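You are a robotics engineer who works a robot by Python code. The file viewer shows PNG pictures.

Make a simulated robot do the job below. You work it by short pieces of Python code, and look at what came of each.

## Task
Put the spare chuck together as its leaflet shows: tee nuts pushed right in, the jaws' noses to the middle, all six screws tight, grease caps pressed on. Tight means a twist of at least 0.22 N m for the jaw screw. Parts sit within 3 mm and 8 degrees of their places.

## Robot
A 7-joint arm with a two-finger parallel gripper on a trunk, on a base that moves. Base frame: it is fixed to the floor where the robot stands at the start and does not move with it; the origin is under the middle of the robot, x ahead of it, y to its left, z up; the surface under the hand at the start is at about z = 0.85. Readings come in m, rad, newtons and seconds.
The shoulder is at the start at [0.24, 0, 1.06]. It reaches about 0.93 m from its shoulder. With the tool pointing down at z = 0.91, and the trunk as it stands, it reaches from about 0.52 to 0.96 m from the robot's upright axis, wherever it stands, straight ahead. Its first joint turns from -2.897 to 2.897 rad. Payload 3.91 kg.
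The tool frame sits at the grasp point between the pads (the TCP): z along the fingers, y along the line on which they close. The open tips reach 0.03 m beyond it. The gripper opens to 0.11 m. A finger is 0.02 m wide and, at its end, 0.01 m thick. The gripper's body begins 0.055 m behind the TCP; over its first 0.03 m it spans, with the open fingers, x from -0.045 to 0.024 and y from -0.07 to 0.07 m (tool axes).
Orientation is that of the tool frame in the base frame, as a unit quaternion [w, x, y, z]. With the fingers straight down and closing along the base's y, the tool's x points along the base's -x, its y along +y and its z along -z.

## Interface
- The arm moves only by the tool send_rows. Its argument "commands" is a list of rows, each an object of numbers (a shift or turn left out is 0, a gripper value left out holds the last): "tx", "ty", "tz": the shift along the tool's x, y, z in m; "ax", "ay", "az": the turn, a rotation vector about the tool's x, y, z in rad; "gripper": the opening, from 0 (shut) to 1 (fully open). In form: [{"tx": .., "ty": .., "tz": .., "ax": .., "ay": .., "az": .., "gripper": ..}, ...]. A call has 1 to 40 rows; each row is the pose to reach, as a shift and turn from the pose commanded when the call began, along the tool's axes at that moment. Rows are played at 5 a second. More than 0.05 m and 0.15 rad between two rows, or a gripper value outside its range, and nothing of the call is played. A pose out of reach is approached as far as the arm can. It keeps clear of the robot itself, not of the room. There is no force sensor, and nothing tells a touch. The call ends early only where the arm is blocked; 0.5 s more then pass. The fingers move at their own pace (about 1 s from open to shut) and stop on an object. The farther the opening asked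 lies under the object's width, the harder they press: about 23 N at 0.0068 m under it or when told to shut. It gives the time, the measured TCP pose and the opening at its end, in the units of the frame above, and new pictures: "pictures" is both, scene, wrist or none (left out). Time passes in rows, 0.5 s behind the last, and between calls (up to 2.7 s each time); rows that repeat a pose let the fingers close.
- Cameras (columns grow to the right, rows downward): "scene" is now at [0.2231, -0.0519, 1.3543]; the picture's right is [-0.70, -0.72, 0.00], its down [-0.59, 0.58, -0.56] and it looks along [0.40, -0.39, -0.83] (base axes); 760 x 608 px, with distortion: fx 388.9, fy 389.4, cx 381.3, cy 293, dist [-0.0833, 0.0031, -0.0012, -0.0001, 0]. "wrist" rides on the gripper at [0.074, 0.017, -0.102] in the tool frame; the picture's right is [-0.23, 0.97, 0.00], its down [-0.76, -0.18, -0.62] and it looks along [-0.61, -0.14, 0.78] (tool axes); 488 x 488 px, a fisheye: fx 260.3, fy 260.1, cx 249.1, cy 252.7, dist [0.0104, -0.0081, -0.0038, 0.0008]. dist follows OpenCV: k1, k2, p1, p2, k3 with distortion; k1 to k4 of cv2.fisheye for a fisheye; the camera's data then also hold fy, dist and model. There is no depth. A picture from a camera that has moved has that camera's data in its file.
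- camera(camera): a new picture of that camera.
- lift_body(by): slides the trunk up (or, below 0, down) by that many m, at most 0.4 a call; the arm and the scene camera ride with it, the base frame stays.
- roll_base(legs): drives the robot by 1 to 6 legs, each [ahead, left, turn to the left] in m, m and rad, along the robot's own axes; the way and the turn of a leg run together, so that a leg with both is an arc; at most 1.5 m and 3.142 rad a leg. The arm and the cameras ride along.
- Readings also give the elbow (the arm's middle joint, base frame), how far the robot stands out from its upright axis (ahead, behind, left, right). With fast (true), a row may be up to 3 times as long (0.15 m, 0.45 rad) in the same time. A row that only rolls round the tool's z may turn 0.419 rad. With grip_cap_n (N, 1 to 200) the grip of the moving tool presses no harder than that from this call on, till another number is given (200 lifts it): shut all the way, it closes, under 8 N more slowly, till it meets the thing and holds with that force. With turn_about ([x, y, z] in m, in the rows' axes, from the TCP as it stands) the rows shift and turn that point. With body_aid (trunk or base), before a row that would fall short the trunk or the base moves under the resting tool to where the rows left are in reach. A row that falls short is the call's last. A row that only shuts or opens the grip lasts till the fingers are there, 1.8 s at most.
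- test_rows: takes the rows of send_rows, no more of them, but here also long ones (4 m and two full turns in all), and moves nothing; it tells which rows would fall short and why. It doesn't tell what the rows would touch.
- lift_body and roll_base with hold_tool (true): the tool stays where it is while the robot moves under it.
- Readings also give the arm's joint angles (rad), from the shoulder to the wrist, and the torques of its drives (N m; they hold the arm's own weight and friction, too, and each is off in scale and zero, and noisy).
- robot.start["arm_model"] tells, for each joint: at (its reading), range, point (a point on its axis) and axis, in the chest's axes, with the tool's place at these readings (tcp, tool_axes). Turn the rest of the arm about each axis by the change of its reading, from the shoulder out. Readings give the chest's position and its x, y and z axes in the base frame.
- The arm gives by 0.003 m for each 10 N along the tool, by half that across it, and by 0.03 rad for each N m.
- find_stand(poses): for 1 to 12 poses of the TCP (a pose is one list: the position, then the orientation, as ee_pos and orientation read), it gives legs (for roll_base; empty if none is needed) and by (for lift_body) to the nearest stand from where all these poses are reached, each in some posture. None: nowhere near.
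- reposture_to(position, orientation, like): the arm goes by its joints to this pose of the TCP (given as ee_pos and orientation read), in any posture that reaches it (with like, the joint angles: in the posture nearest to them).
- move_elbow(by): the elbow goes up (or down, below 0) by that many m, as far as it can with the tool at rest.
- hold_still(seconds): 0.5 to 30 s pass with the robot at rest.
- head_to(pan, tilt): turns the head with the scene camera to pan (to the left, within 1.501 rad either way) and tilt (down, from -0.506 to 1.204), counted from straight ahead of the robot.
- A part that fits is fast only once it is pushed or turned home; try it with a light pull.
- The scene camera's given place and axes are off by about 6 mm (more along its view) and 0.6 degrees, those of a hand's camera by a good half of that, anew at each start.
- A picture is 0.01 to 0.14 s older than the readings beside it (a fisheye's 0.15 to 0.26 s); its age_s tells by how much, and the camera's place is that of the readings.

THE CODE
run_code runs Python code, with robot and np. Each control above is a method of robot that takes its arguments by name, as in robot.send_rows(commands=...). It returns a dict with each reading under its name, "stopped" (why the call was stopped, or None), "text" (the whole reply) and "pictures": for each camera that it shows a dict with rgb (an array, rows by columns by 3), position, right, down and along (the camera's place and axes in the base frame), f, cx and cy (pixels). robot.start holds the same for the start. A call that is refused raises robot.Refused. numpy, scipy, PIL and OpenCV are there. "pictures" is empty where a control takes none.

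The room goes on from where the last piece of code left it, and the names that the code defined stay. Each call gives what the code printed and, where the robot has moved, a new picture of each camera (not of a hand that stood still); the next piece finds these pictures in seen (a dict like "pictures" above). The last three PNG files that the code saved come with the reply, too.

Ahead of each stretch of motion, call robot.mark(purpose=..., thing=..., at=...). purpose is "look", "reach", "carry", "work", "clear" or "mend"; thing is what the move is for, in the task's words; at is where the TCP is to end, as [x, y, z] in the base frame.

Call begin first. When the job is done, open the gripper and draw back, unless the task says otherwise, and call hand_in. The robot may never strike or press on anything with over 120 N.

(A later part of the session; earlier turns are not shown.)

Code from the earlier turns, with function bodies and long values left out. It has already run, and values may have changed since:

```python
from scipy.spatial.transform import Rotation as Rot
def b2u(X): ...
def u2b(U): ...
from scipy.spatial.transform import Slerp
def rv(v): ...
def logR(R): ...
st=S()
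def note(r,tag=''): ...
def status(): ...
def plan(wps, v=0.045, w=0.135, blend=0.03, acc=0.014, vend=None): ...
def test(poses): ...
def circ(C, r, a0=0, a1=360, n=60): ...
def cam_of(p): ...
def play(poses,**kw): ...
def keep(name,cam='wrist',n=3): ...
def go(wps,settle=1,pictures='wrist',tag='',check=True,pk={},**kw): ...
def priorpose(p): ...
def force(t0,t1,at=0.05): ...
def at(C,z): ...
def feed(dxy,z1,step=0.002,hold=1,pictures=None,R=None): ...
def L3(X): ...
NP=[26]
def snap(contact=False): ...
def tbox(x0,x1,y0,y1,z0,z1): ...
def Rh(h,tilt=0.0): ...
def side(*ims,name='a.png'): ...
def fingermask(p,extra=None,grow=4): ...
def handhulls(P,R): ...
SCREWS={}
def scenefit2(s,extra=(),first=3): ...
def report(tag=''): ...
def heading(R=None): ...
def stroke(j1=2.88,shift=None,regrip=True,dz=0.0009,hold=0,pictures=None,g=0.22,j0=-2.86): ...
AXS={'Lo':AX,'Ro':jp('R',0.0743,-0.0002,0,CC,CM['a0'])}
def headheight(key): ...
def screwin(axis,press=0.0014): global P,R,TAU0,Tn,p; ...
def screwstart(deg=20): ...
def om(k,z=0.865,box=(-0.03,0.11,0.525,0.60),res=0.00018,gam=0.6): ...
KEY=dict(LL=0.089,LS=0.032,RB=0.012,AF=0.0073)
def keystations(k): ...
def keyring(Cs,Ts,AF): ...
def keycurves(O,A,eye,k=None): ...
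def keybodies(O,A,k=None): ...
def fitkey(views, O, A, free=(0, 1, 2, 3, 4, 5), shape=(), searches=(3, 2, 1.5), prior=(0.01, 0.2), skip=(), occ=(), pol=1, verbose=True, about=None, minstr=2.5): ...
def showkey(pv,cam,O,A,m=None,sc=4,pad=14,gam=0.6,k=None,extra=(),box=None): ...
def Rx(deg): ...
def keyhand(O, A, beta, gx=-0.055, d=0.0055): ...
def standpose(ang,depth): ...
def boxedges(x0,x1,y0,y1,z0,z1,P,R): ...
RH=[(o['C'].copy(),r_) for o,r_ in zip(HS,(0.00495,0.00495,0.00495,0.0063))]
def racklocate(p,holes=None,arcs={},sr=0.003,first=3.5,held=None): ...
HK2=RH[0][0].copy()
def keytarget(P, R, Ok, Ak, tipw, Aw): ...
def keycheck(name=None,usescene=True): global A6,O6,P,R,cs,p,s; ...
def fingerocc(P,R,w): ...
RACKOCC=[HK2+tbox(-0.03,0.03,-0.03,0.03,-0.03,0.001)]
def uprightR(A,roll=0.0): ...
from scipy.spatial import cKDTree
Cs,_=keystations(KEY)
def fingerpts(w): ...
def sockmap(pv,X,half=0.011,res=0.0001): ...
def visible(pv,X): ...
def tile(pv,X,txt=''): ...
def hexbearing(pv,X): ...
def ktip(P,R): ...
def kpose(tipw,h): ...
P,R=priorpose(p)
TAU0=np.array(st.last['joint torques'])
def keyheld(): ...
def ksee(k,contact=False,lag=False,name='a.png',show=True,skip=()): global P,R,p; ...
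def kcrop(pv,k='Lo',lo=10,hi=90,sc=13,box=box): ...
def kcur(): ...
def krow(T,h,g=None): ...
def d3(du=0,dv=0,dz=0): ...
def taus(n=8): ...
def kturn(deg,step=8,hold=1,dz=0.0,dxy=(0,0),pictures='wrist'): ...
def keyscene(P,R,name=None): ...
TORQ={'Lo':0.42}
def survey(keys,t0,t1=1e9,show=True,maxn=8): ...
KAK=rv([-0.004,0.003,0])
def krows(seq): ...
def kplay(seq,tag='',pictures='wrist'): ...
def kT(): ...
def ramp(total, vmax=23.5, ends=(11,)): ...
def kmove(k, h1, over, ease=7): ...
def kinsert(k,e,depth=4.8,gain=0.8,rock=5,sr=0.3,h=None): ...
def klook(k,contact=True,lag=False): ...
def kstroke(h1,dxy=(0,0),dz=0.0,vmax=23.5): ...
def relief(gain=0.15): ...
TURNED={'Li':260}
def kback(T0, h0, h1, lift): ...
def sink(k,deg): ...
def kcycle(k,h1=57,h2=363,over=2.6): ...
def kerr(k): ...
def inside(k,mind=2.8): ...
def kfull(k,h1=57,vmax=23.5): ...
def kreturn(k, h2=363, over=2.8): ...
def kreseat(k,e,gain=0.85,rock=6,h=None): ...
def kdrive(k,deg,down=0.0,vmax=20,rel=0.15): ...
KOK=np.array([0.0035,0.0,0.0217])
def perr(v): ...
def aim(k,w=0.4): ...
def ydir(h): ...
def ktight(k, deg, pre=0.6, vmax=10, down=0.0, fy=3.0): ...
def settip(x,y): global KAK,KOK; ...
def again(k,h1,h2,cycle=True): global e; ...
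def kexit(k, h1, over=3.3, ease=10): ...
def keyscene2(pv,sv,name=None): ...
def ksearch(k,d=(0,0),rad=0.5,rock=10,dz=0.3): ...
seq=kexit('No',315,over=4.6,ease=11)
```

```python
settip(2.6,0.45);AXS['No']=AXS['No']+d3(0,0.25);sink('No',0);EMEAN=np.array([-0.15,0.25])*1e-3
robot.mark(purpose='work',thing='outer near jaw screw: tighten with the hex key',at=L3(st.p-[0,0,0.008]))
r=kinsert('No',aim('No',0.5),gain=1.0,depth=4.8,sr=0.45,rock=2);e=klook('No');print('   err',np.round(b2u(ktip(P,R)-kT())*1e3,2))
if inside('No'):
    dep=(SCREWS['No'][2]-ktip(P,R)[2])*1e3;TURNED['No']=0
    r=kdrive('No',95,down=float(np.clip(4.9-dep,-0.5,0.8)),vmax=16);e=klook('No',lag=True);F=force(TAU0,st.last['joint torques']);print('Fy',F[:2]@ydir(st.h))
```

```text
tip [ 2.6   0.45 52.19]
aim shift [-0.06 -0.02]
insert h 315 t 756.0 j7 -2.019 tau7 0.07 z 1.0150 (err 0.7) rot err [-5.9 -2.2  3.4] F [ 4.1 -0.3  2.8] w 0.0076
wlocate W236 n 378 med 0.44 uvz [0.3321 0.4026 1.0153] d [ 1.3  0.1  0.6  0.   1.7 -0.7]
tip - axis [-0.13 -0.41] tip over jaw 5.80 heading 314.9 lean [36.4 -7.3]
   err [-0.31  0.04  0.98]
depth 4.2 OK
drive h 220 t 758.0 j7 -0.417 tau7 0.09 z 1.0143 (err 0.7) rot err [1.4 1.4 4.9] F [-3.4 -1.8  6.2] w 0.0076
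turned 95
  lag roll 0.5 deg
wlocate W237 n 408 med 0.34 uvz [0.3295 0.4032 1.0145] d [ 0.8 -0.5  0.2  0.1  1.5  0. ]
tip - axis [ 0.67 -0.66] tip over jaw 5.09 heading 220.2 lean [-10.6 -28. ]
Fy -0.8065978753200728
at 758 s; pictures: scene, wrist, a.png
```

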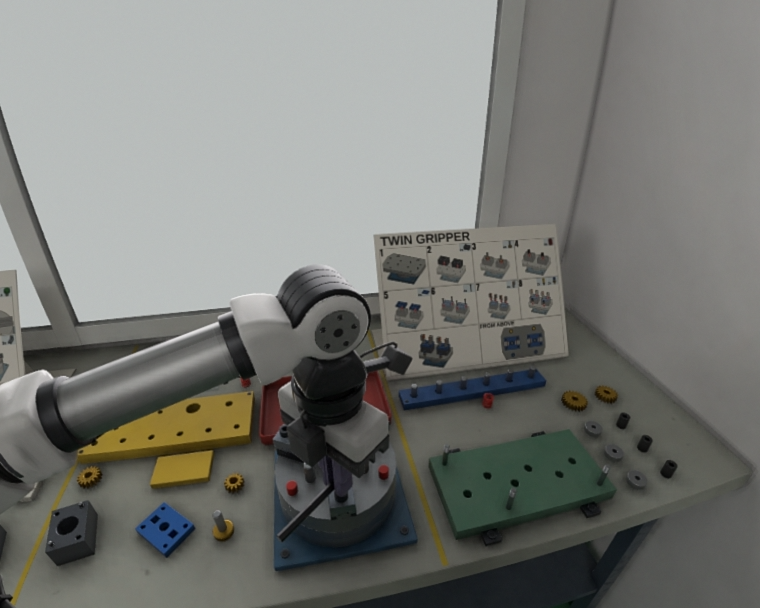

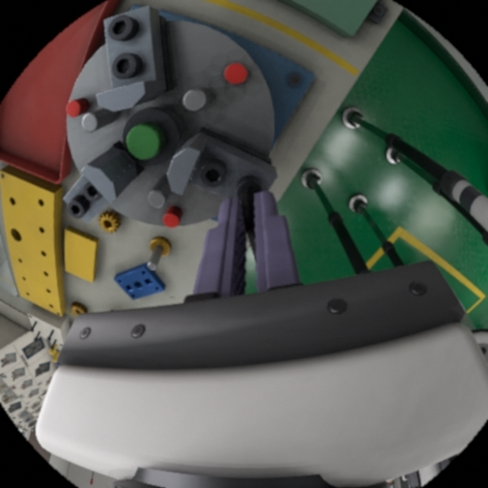

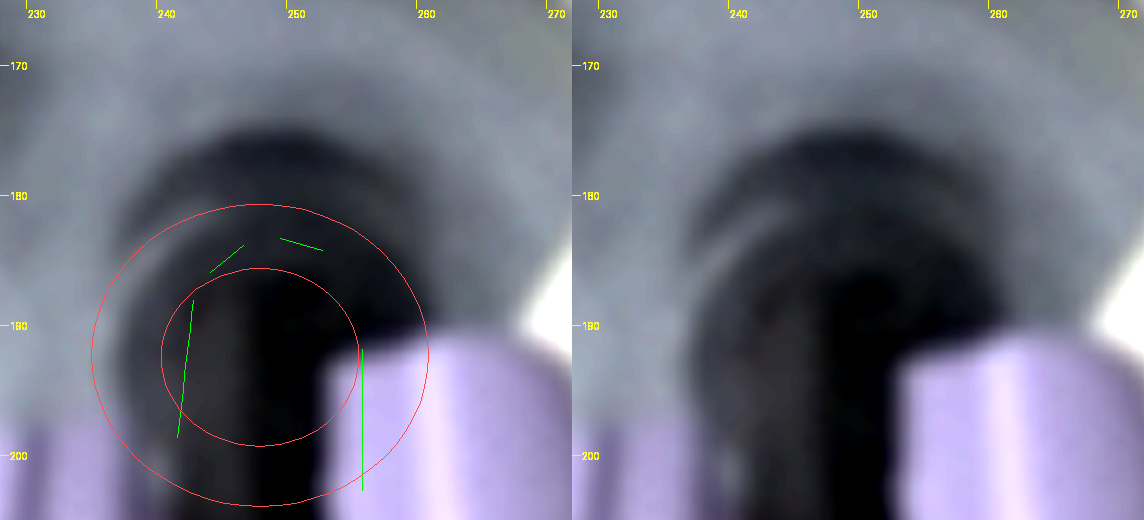

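```python
r=kdrive('No',95,down=-0.5,vmax=16);e=klook('No',lag=True);F=force(TAU0,st.last['joint torques']);print('Fy',F[:2]@ydir(st.h))
```

```text
drive h 125 t 759.9 j7 1.234 tau7 0.25 z 1.0145 (err 0.4) rot err [ 1.6 -6.1  1. ] F [-4.3 -0.7  4.7] w 0.0076
turned 190
  lag roll 0.0 deg
wlocate W238 n 151 med 0.37 uvz [0.3296 0.4059 1.0147] d [-0.8  0.   0.5 -0.3  1.1 18.4]
tip - axis [-0.31 -1.25] tip over jaw 5.24 heading 126.1 lean [-28.2  19.5]
Fy 3.923857295888397
at 760 s; pictures: scene, wrist, a.png
```

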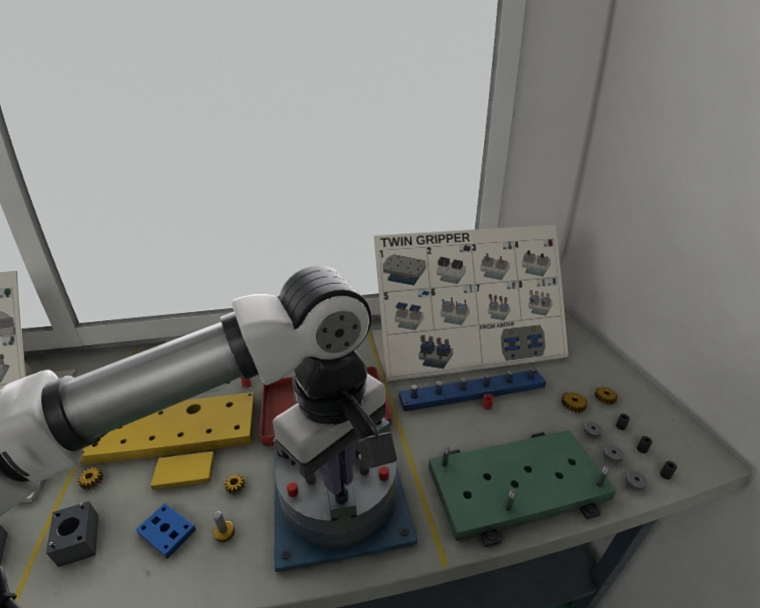

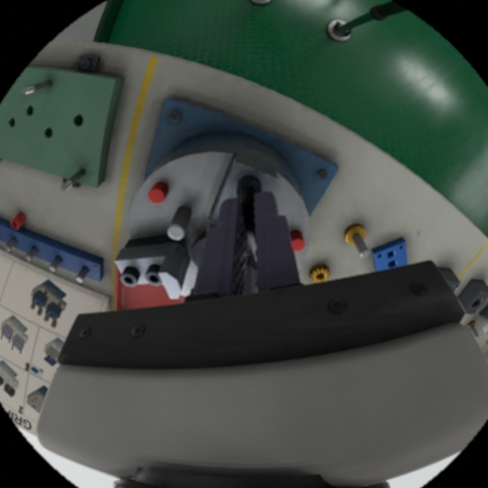

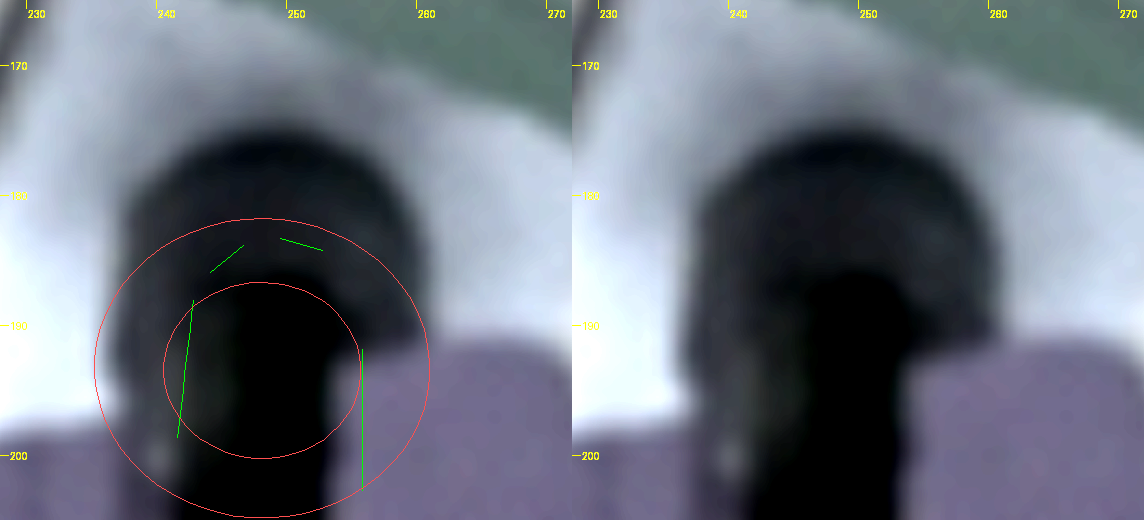

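```python
st.pre=0.6
r=ktight('No',55,pre=0.7,down=-0.3,fy=3.8,vmax=11);e=klook('No')
```

```text
tight h 70 t 761.6 j7 2.189 tau7 0.43 z 1.0146 (err 0.2) rot err [  2.4  -3.8 -11.3] F [-8.6 -1.6  3.8] w 0.0107
   Fy 7.5 torque over idle 0.33
wlocate W239 n 129 med 0.38 uvz [0.3295 0.4057 1.0147] d [ 0.1  1.  -0.1 -0.1  0.3  1.2]
tip - axis [-2.66 -1.63] tip over jaw 5.25 heading 70.7 lean [-1.8 32. ]
at 762 s; pictures: scene, wrist, a.png
```

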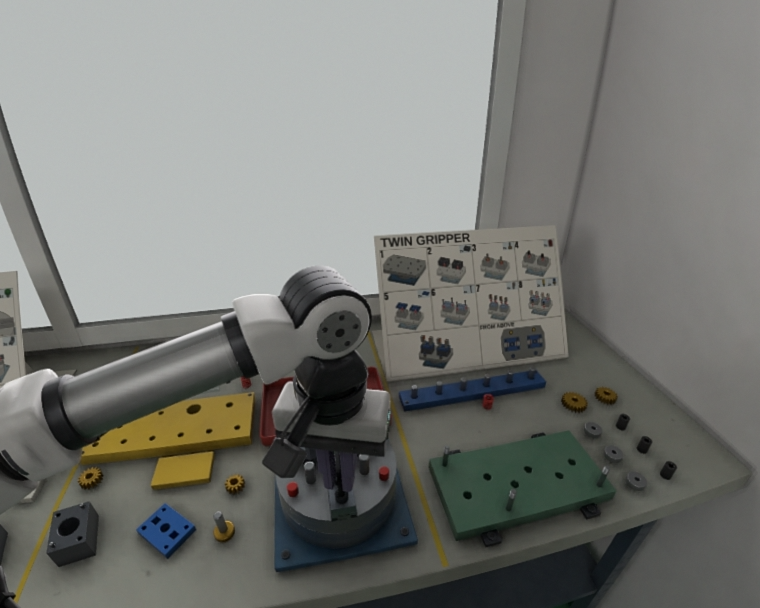

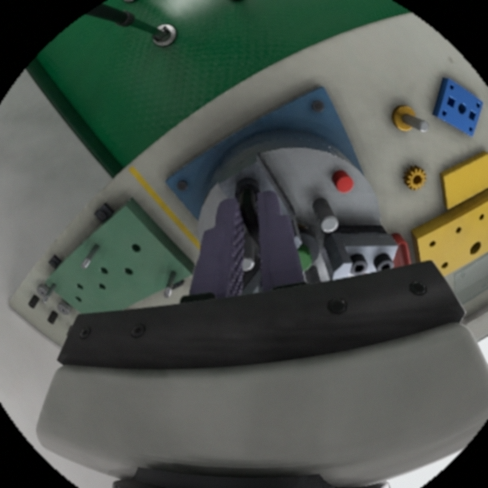

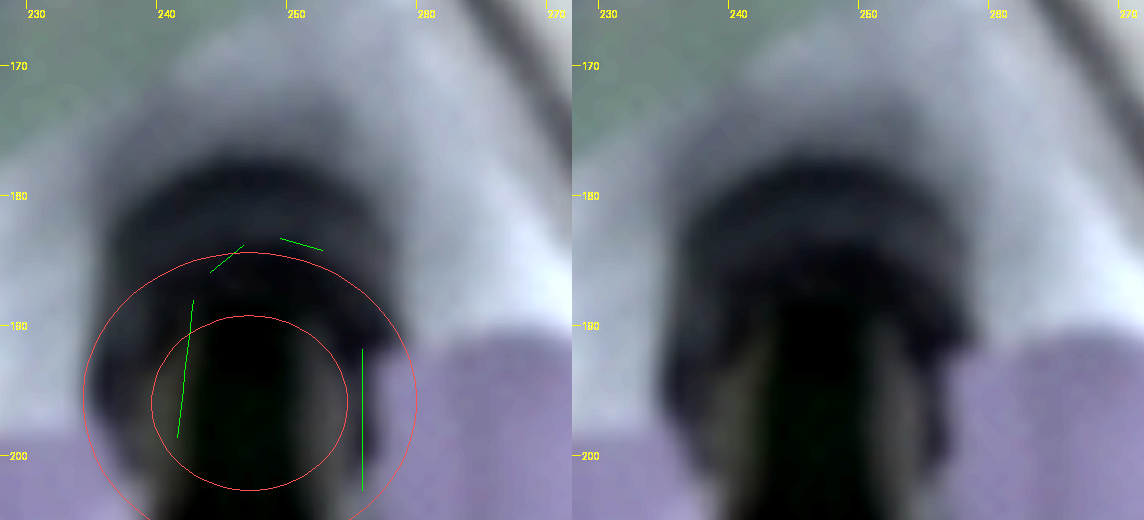

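```python
for i in range(2):
    r=robot.hold_still(seconds=0.5);note(r);report('hold')
```

```text
hold t 762.1 j7 2.189 tau7 0.42 z 1.0157 (err 1.3) rot err [ 2.4 -3.8 -8.5] F [-9.  -1.7  5.2] w 0.0107
hold t 762.6 j7 2.187 tau7 0.44 z 1.0157 (err 1.3) rot err [ -3.8  -2.4 -11.3] F [-10.2  -0.7   6. ] w 0.0107
at 763 s; pictures: scene, wrist
```

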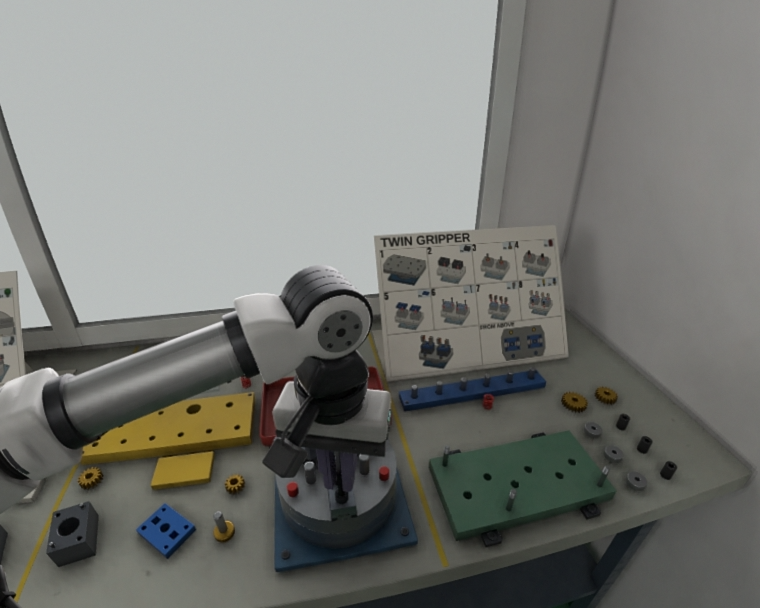

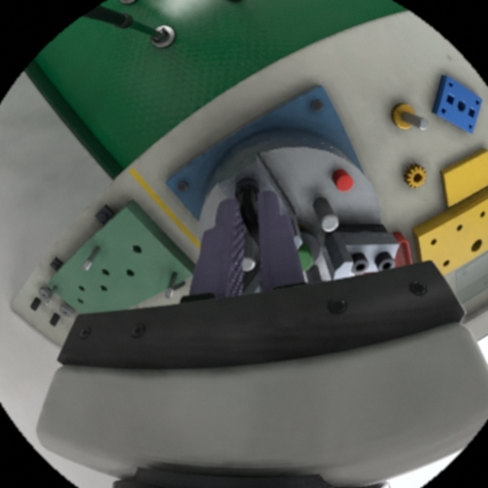

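```python
TORQ['No']=0.43
B=kT()+d3(*(st.pre*ydir(st.h)));h0=st.h;seq=[(B+d3(*(-st.pre*(1-f)*ydir(h0+21*f)),0.5*f),h0+21*f) for f in(0.3,0.65,1)];st.pre=0.0
robot.mark(purpose='clear',thing='hex key out of the last screw',at=L3(st.p+[0,0,0.012]))
r=kplay(seq+[seq[-1]],'unwind');e=klook('No')
```

```text
unwind h 91 t 763.6 j7 1.868 tau7 0.08 z 1.0147 (err -0.2) rot err [-0.2 -6.3  6.9] F [-0.3 -0.1  0.8] w 0.0074
wlocate W240 n 41 med 0.81 uvz [0.3317 0.4067 1.0154] d [ 0.5 -0.7  0.3 -0.1  0.1 -0.4]
tip - axis [ 0.24 -0.68] tip over jaw 5.90 heading 90.6 lean [-14.5  32.9]
at 764 s; pictures: scene, wrist, a.png
```

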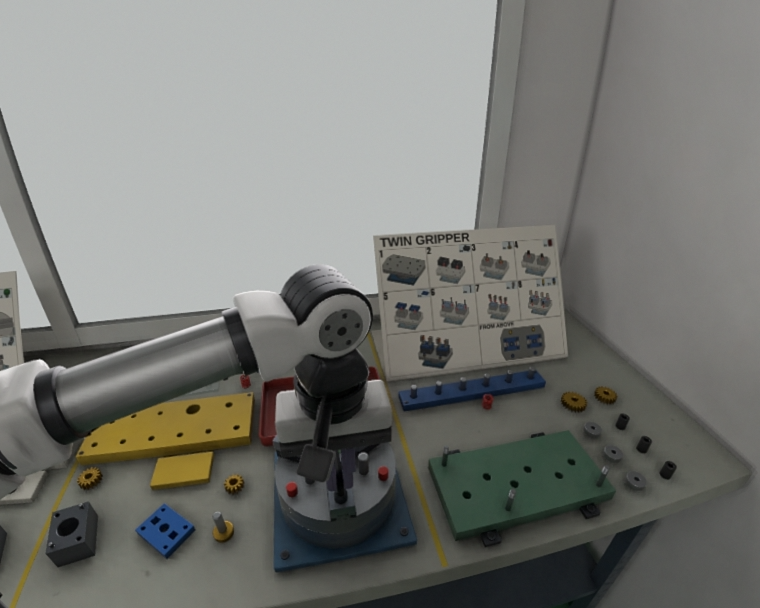

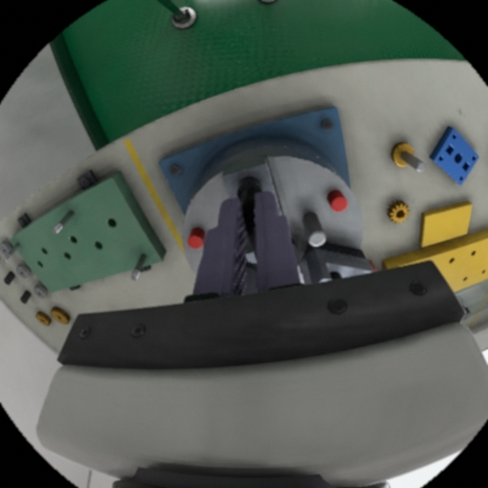

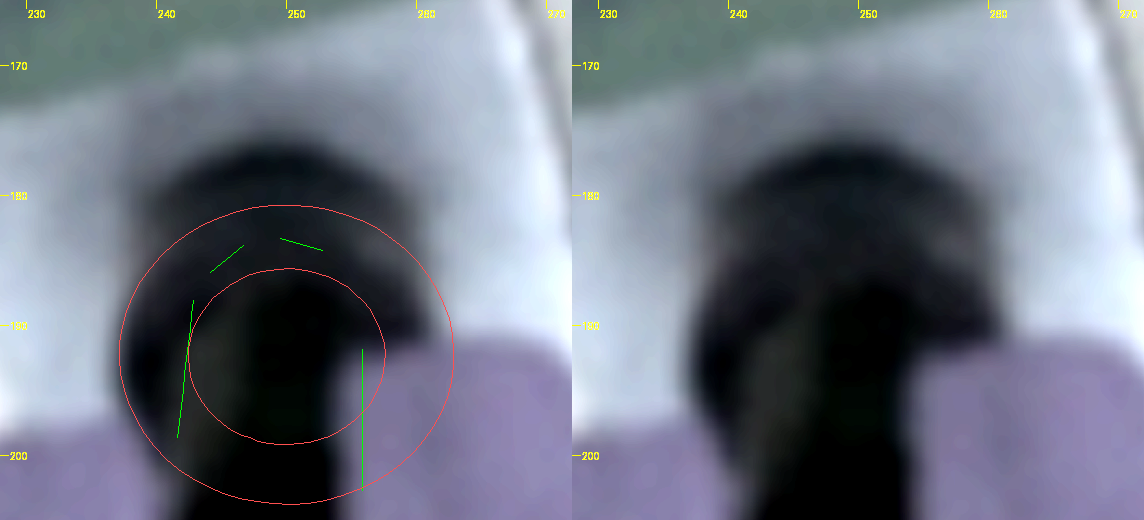

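```python
G1,R1_=kpose(HK2+[0,0,0.028],270)
wps=[(st.p+[0,0,0.012],st.R,None,0.005),(at(st.p,1.047),Rh(96),None),(u2b([0.255,0.51,1.05]),Rh(175),None),(at(G1+u2b([0.01,-0.012,0]),1.02),Rh(250),None),(G1,R1_,None)]
pp=plan(wps,acc=0.012,blend=0.025,w=0.145);print(len(pp),test(pp))
for x in pp[::2]: print(np.round(b2u(ktip(x[0],x[1])),4),np.round(b2u(x[0]+x[1]@(KOK-[0.0895,0,0])),3),round(heading(x[1])%360))
robot.mark(purpose='carry',thing='hex key back (stand it in the rack hole to change grip)',at=L3(G1-[0,0,0.044]))
r=go(wps,settle=2,acc=0.012,blend=0.025,w=0.145,pictures='both');status();st.h=270.0
TAU0=np.array(st.last['joint torques'])
p=snap();M=fingermask(p,grow=1);P,R=racklocate(p,held=keyheld());c=cam_of(p)
s=keep('S_k%d'%NP[0],'scene');cs=scenefit2(s,handhulls(P,R))
O9,A9,_,ms=fitkey([(p,c,M),(s,cs,None)],P+R@KOK,R@KAK,searches=(3,2,1.5),prior=(0.0015,0.0003,0.001,0.03,0.03,0.03),about=(-0.007,0,0.002),occ=fingerocc(P,R,st.w))
print('in tool',np.round(R.T@(O9-P)*1e3,2),np.degrees(logR(R.T@A9)),'tip',np.round(R.T@(O9+KEY['LS']*A9[:,2]-P)*1e3,2))
print('tip-hole',np.round(b2u(O9+KEY['LS']*A9[:,2]-HK2)*1e3,2))
side(showkey(p,c,O9,A9,ms[0],sc=14,box=[225,160,275,225],extra=[circ(*RH[0])]),showkey(s,cs,O9,A9,ms[1],sc=14,pad=10),name='a.png')
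```

```text
27 every row is in reach
[0.3307 0.4043 0.9677] [0.33  0.493 0.998] 91
[0.3307 0.4043 0.9785] [0.328 0.493 1.009] 92
[0.3264 0.4106 0.995 ] [0.31  0.498 1.025] 101
[0.3118 0.4315 0.9956] [0.272 0.511 1.026] 117
[0.2966 0.4533 0.9962] [0.236 0.518 1.027] 133
[0.2813 0.4754 0.9969] [0.205 0.52  1.027] 150
[0.2658 0.4975 0.9975] [0.18  0.519 1.028] 166
[0.2499 0.5203 0.9947] [0.161 0.517 1.025] 183
[0.2336 0.5438 0.9881] [0.15  0.515 1.019] 199
[0.217  0.5672 0.9815] [0.145 0.516 1.012] 216
[0.2002 0.5905 0.9749] [0.146 0.521 1.005] 232
[0.1836 0.6132 0.9665] [0.151 0.531 0.997] 249
[0.1747 0.6238 0.9223] [0.164 0.536 0.953] 263
[0.1711 0.6278 0.9   ] [0.171 0.539 0.93 ] 270
t 770.1 stopped None | uvz [0.1713 0.6249 0.9545] err mm [-0.7 -0.3  2.3] rot mrad [-2.6 -1.2 -2.1] w 0.0071 
 q [-1.065  1.908  1.642  1.614  1.237  1.487 -0.522] base [-0.3045, -0.1305, -0.729] chest z 1.0585 elbow [0.0225 0.2944 1.1762]
racklocate holes 4 med 0.13 d uvz [ 1.7 -0.1  0.8] [ 2.   0.1 -0.4]
scene fit n 431 med 0.28 [ 2.5  0.3 -1.1 -3.   3.2 -1. ]
  key fit [ -1.49  -0.1    1.11  -5.35  12.76 -22.61] n 83 med 0.13
in tool [ 1.86 -0.25 22.68] [-1.1348 -0.7814 -1.305 ] tip [ 1.45  0.36 53.17]
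tip-hole [ 1.96 -1.15 29.11]
at 770 s; pictures: scene, wrist, a.png
```

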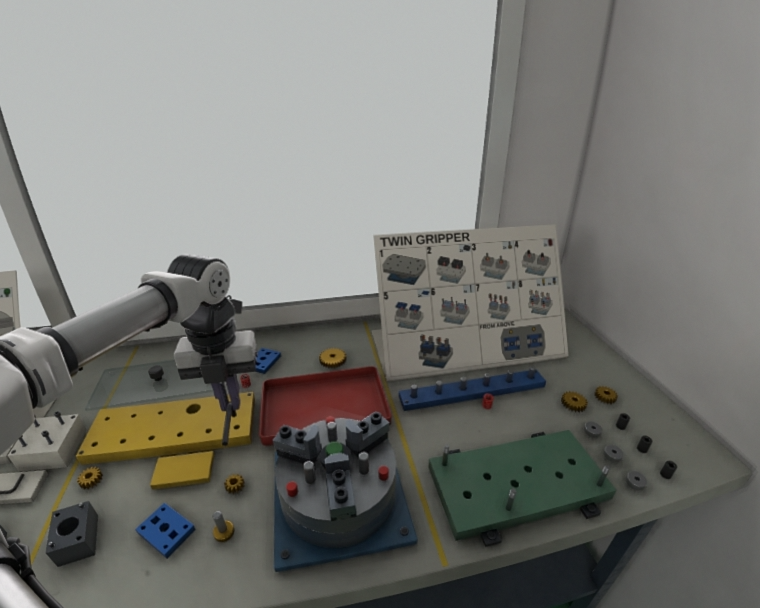

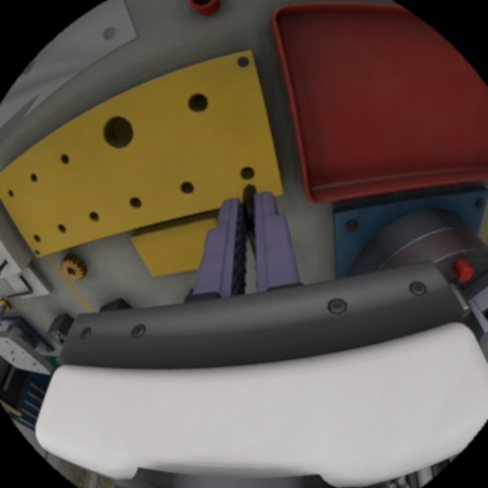

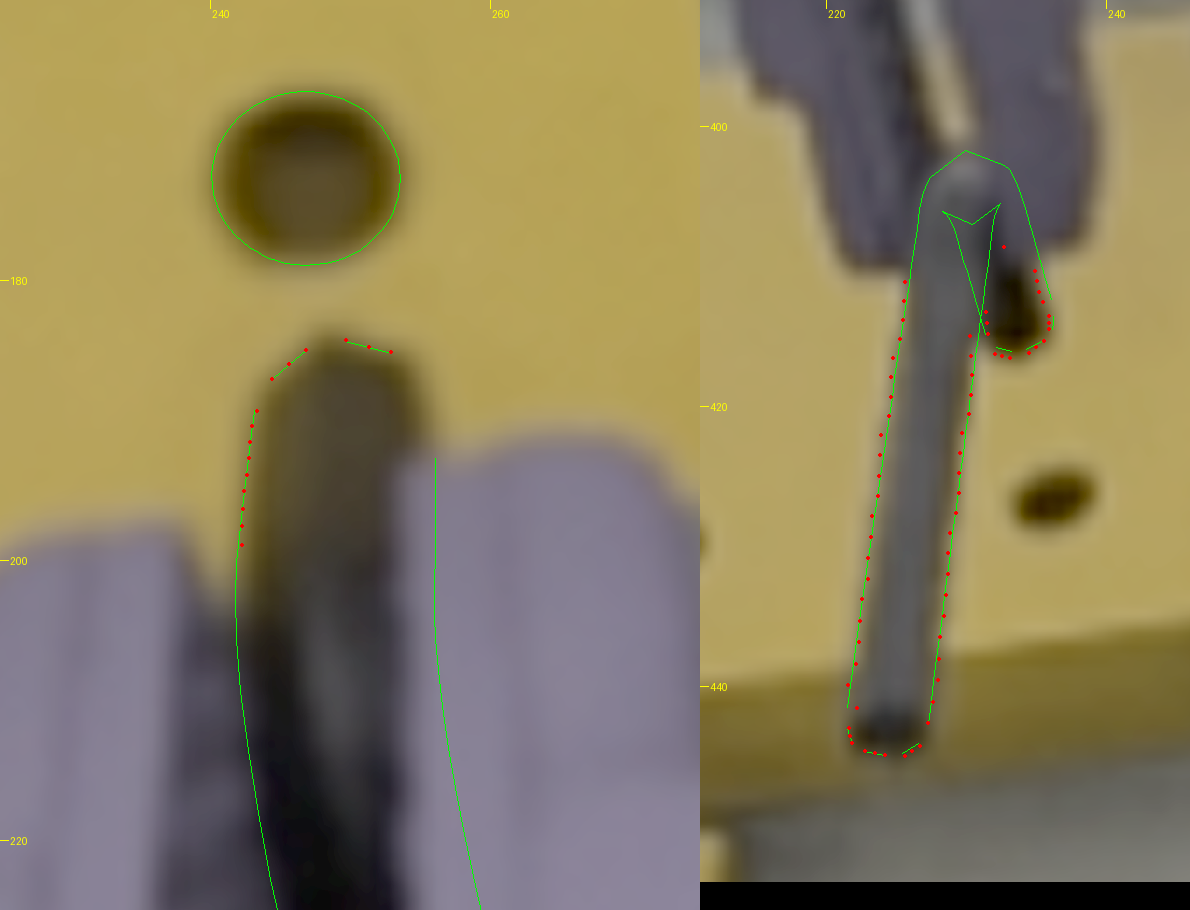

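```python
KOK,KAK=R.T@(O9-P),R.T@A9
T=ktip(P,R);G1=st.p+(HK2+[0,0,0.003]-T)
r=go([(G1,st.R,None,0.01)],settle=2,acc=0.006,pictures='wrist');report()
p=snap();P,R=racklocate(p,held=keyheld());print('tip-hole',np.round(b2u(ktip(P,R)-HK2)*1e3,2),'err',np.round(b2u(ktip(P,R)-kT())*1e3,2))
showkey(p,cam_of(p),P+R@KOK,R@KAK,None,sc=14,box=[225,165,275,215],extra=[circ(*RH[0])]).save('a.png')
```

```text
t 771.4 j7 -0.527 tau7 0.08 z 0.9270 (err 0.9) rot err [-1.2  2.6  2.1] F [-0.2 -0.   0. ] w 0.0071
racklocate holes 4 med 0.24 d uvz [ 0.4 -0.   1.9] [ 1.4  0.8 -2.5]
tip-hole [-1.17 -0.38  3.23] err [ 0.88 -0.38  2.33]
at 771 s; pictures: scene, wrist, a.png
```

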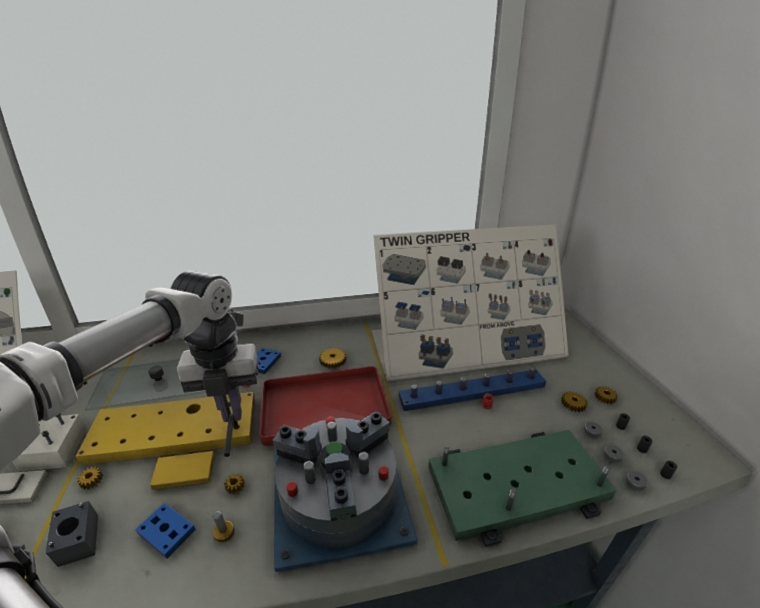

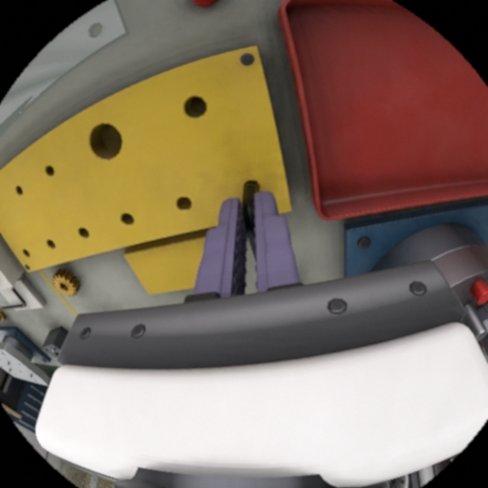

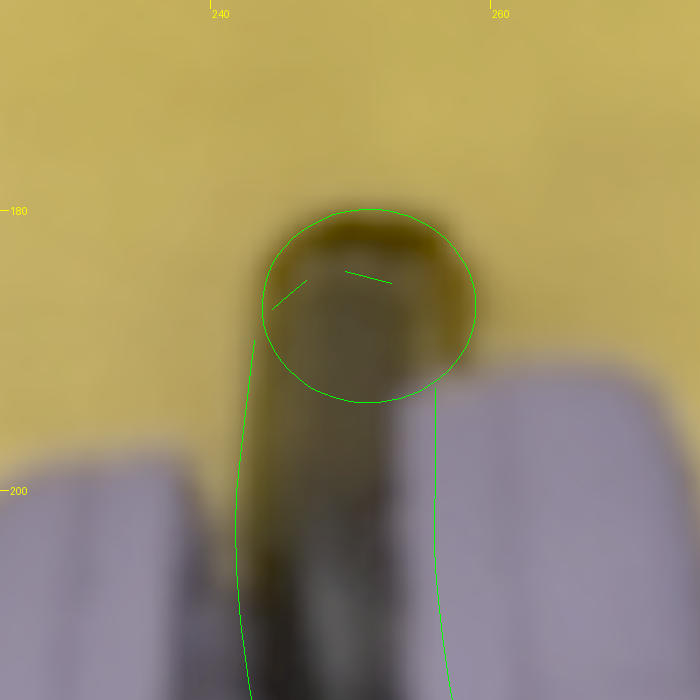

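```python
B=st.p+d3(1.0,0.35)
pp=[(B+d3(0,0,z),st.R,None) for z in(-0.8,-2.4,-3.8,-5.2,-7.0,-7.0)]
r=play(pp);report();F=force(TAU0,r['joint torques'])
if F[2]<3:
    F=feed(0.12e-3*F[:2],st.p[2]-0.0125,step=0.0032,hold=2,pictures='both');report()
p=snap(True);P,R=racklocate(p,held=keyheld());print('tip-hole',np.round(b2u(ktip(P,R)-HK2)*1e3,2))
showkey(p,cam_of(p),P+R@KOK,R@KAK,None,sc=14,box=[225,165,275,215],extra=[circ(*RH[0])]).save('a.png')
```

```text
t 772.8 j7 -0.532 tau7 0.08 z 0.9192 (err 0.1) rot err [-1.2  2.6  2.1] F [-0.1 -0.2  0.5] w 0.0071
feed z cmd 0.9066 read 0.9069 (err 0.3) F [-0.3 -0.5  1.1] w 0.0071
 t 774.1 j7 -0.536 tau7 0.10 z 0.9069 (err 0.3) rot err [-1.2  2.6  2.1] F [-0.3 -0.5  1.1] w 0.0071
racklocate holes 3 med 0.15 d uvz [ 0.8 -0.9  1.7] [ 2.2 -0.1 -0.9]
tip-hole [ -0.05  -0.26 -16.55]
at 774 s; pictures: scene, wrist, a.png
```

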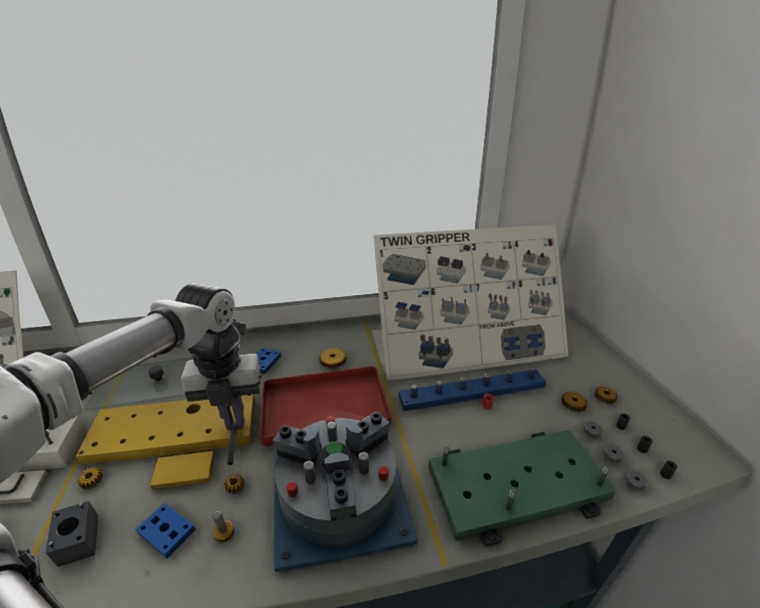

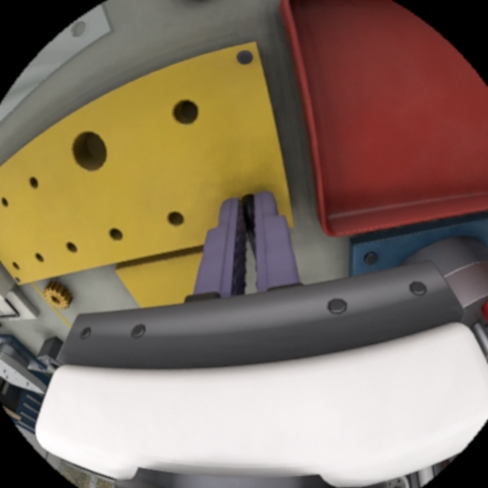

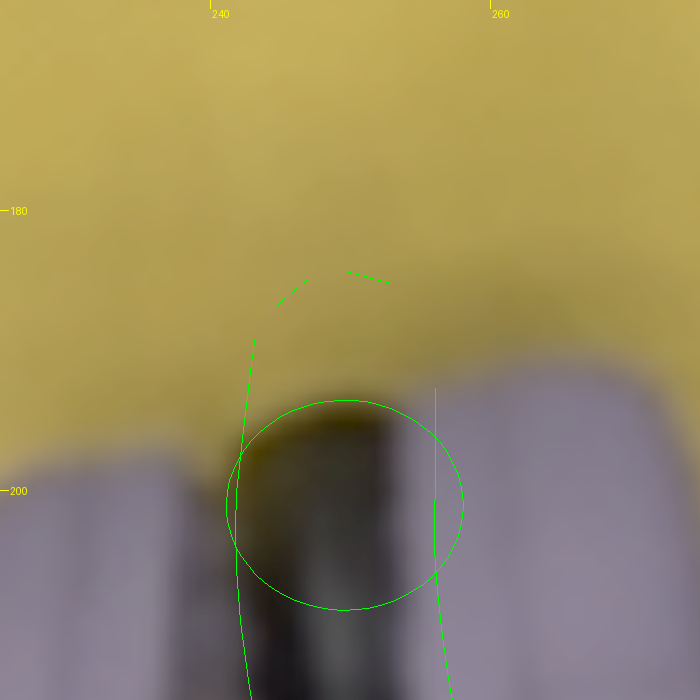

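```python
O6,A6=P+R@KOK,R@KAK
robot.mark(purpose='clear',thing='hex key (let go to change grip)',at=L3(st.p+[0,0,0.02]))
r=play([(st.p,st.R,0.085),(st.p,st.R,0.18),(st.p,st.R,0.18)],pictures='both');report()
p=snap();P,R=racklocate(p,held=keyheld());c=cam_of(p);M=fingermask(p,grow=2)
s=keep('S_k%d'%NP[0],'scene');cs=scenefit2(s,handhulls(P,R))
O7,A7,_,ms=fitkey([(p,c,M),(s,cs,None)],O6+d3(0,-1.2,0),rv(0.06*u2b([1,0,0]))@A6,searches=(6,4,2,1.5),prior=(0.001,0.001,0.002,0.05,0.05,0.1),about=(0,0,0.02),occ=fingerocc(P,R,st.w)+RACKOCC)
print('tip-hole',np.round(b2u(O7+KEY['LS']*A7[:,2]-HK2)*1e3,2),'short dir',b2u(A7[:,2]),'long',b2u(A7[:,0]))
side(showkey(p,c,O7,A7,ms[0],sc=5,pad=20),showkey(s,cs,O7,A7,ms[1],sc=14,pad=10),name='a.png')
```

```text
t 775.1 j7 -0.536 tau7 0.09 z 0.9068 (err 0.2) rot err [-1.2  2.6  2.1] F [-0.2  0.2  0.1] w 0.0193
racklocate holes 3 med 0.17 d uvz [ 0.9 -0.7  1.3] [ 2.6 -0.5 -1.4]
scene fit n 426 med 0.27 [ 2.2 -0.  -1.1 -2.3  2.5 -1. ]
  key fit [-0.26  0.14  0.78 18.96 15.36  1.49] n 100 med 0.17
tip-hole [ -0.09   0.31 -17.3 ] short dir [-0.0006  0.0615 -0.9981] long [-0.0176  0.998   0.0615]
at 775 s; pictures: scene, wrist, a.png
```

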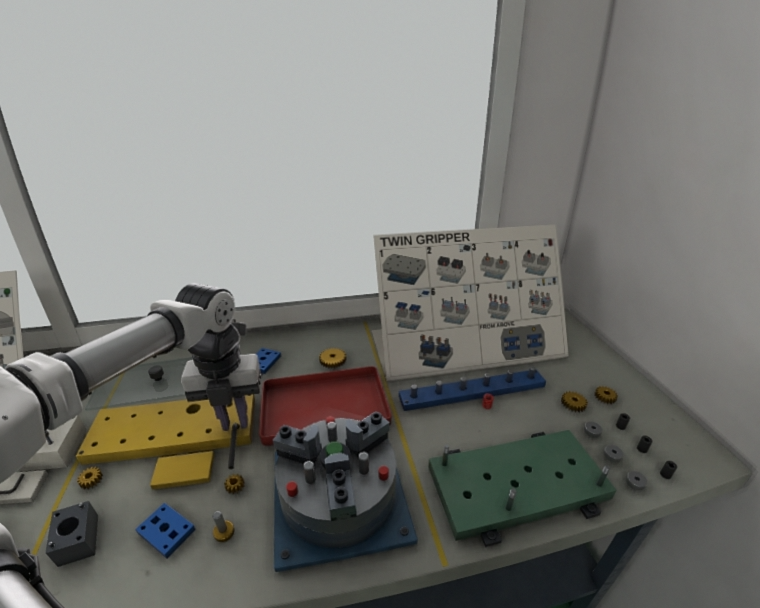

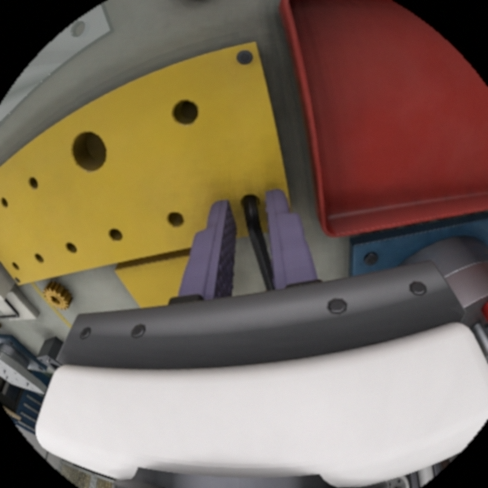

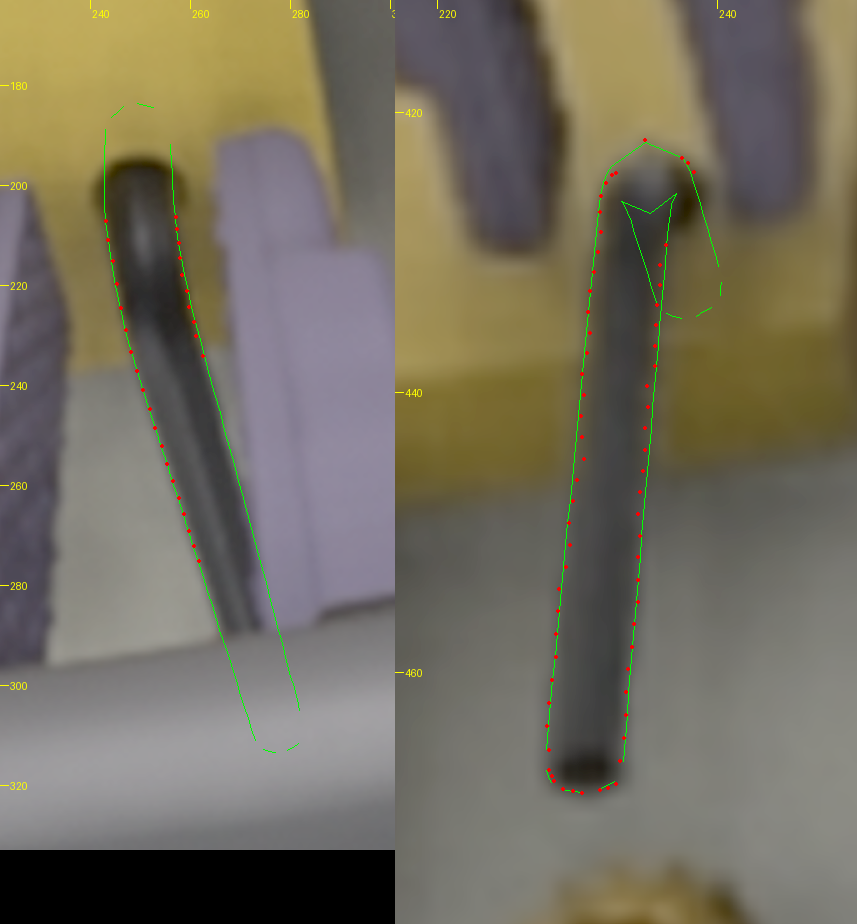

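```python
KSO,KSA=O7.copy(),A7.copy()
Gs,Rs=keyhand(KSO,KSA,60.5,gx=-0.060,d=0.0042)
off=st.p-P;print(b2u(off)*1e3,b2u(Gs),b2u(Rs[:,2]))
off2=d3(-0.3,0,-1.2)
sl=Slerp([0,1],Rot.from_matrix([st.R,Rs]));Rm_=sl(0.55).as_matrix()
wps=[(st.p+[0,0,0.024],st.R,None,0.012),(u2b([0.158,0.593,0.92])-0.03*Rm_[:,2],Rm_,0.17),(Gs-0.019*Rs[:,2]+off2,Rs,0.15)]
pp=plan(wps,acc=0.008,blend=0.012);print(len(pp),test(pp))
KT=cKDTree(KSO+Cs@KSA.T);bodyc=tbox(-0.045,0.024,-0.056,0.056,-0.085,-0.055)
for x in pp+[(Gs+off2,Rs,0.125)]:
    X=x[0]-off2+fingerpts(x[2]*0.11)@x[1].T;Bc=np.array([b2u(w) for w in x[0]-off2+bodyc@x[1].T]);print(np.round(b2u(x[0]+0.03*x[1][:,2]),4),'gap to key %.1f'%(KT.query(X)[0].min()*1e3-4.3),'finger low %.4f'%X[:,2].min(),'body low',np.round(Bc[Bc[:,2].argmin()],3),'vmax %.3f'%Bc[:,1].max())
```

```text
[-1.054   0.5166 -1.4315] [0.1496 0.5652 0.8941] [ 0.8699  0.0456 -0.4911]
15 every row is in reach
[0.1697 0.6267 0.8838] gap to key 4.5 finger low 0.8850 body low [0.114 0.582 0.97 ] vmax 0.651
[0.1695 0.6265 0.8942] gap to key 9.8 finger low 0.8954 body low [0.114 0.582 0.98 ] vmax 0.651
[0.1692 0.6254 0.9005] gap to key 15.1 finger low 0.9013 body low [0.112 0.58  0.986] vmax 0.649
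[0.1683 0.6224 0.9025] gap to key 17.0 finger low 0.9022 body low [0.106 0.577 0.984] vmax 0.646
[0.1669 0.618  0.9046] gap to key 19.3 finger low 0.9027 body low [0.099 0.572 0.981] vmax 0.641
[0.165  0.6124 0.9076] gap to key 22.6 finger low 0.9038 body low [0.09  0.567 0.977] vmax 0.636
[0.1627 0.6056 0.9116] gap to key 26.3 finger low 0.9055 body low [0.08  0.559 0.971] vmax 0.628
[0.1601 0.5983 0.9163] gap to key 30.8 finger low 0.9078 body low [0.071 0.552 0.965] vmax 0.621
[0.1582 0.591  0.9175] gap to key 32.1 finger low 0.9069 body low [0.064 0.544 0.954] vmax 0.613
[0.1588 0.584  0.9087] gap to key 24.2 finger low 0.8963 body low [0.061 0.537 0.933] vmax 0.606
[0.1591 0.5779 0.9014] gap to key 18.5 finger low 0.8878 body low [0.059 0.531 0.915] vmax 0.600
[0.1591 0.5731 0.8958] gap to key 15.1 finger low 0.8812 body low [0.058 0.527 0.901] vmax 0.595
[0.1591 0.5694 0.8917] gap to key 13.4 finger low 0.8765 body low [0.058 0.523 0.89 ] vmax 0.592
[0.159  0.5669 0.8889] gap to key 12.8 finger low 0.8734 body low [0.058 0.521 0.883] vmax 0.589
[0.1589 0.5657 0.8875] gap to key 12.6 finger low 0.8718 body low [0.058 0.519 0.879] vmax 0.588
[0.1754 0.5665 0.8782] gap to key 2.6 finger low 0.8637 body low [0.075 0.52  0.87 ] vmax 0.589
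at 775 s; pictures: scene, wrist
```

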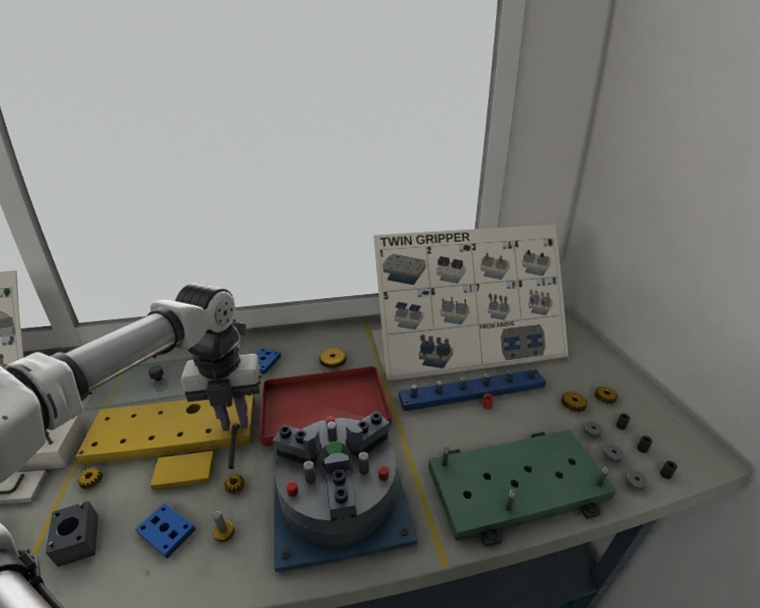

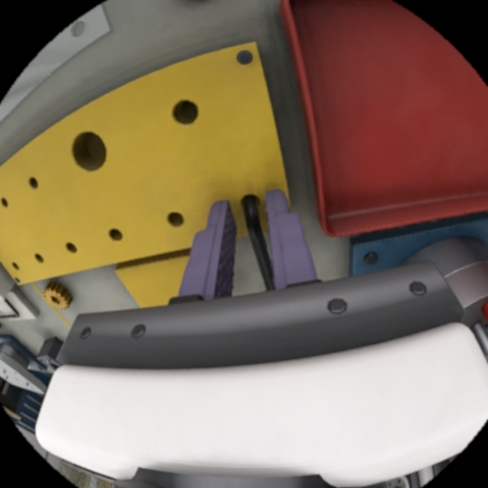

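```python
robot.mark(purpose='reach',thing='hex key (leaning grip on the long arm)',at=L3(Gs))
r=go(wps,settle=2,acc=0.008,blend=0.012,pictures='both');status()
TAU0=np.array(st.last['joint torques'])
p=snap();P,R=racklocate(p,held=[(X-priorpose(p)[0])@priorpose(p)[1] for X in keybodies(KSO,KSA)]);c=cam_of(p);M=fingermask(p,grow=2)
s=keep('S_k%d'%NP[0],'scene');cs=scenefit2(s,handhulls(P,R))
O8,A8,_,ms=fitkey([(p,c,M),(s,cs,None)],KSO,KSA,searches=(5,3,2,1.5),prior=(0.001,0.001,0.002,0.05,0.03,0.05),about=(0,0,0.02),occ=fingerocc(P,R,st.w)+RACKOCC)
print('tip-hole',np.round(b2u(O8+KEY['LS']*A8[:,2]-HK2)*1e3,2),'short dir',b2u(A8[:,2]),'long',b2u(A8[:,0]))
print('grip point in tool',np.round(R.T@(O8-0.06*A8[:,0]-P)*1e3,2),np.degrees(logR(R.T@A8)))
side(showkey(p,c,O8,A8,ms[0],sc=5,pad=30,extra=[circ(*RH[0])]),showkey(s,cs,O8,A8,ms[1],sc=14,pad=10),name='a.png')
```

```text
t 778.6 stopped None | uvz [0.1332 0.5643 0.902 ] err mm [-0.3 -0.3 -0.3] rot mrad [-3.9 -5.2  0.1] w 0.0175 
 q [-1.403  1.339  1.464  1.508  0.766  1.497 -0.068] base [-0.3044, -0.1305, -0.729] chest z 1.0585 elbow [-0.0399  0.1938  0.9816]
racklocate holes 3 med 0.18 d uvz [0.9 0.  0.9] [-2.2 -0.3 -0.6]
scene fit n 427 med 0.27 [ 2.3  0.  -0.7 -2.1  2.7 -1.2]
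  key fit [ 0.25 -0.3  -0.83 41.32 -3.26  4.48] n 123 med 0.11
tip-hole [ -0.83   0.46 -16.46] short dir [-0.0419  0.0575 -0.9975] long [-0.0132  0.9982  0.0581]
grip point in tool [ 0.11  0.81 43.41] [62.9041 -0.5534 -0.0425]
at 779 s; pictures: scene, wrist, a.png
```

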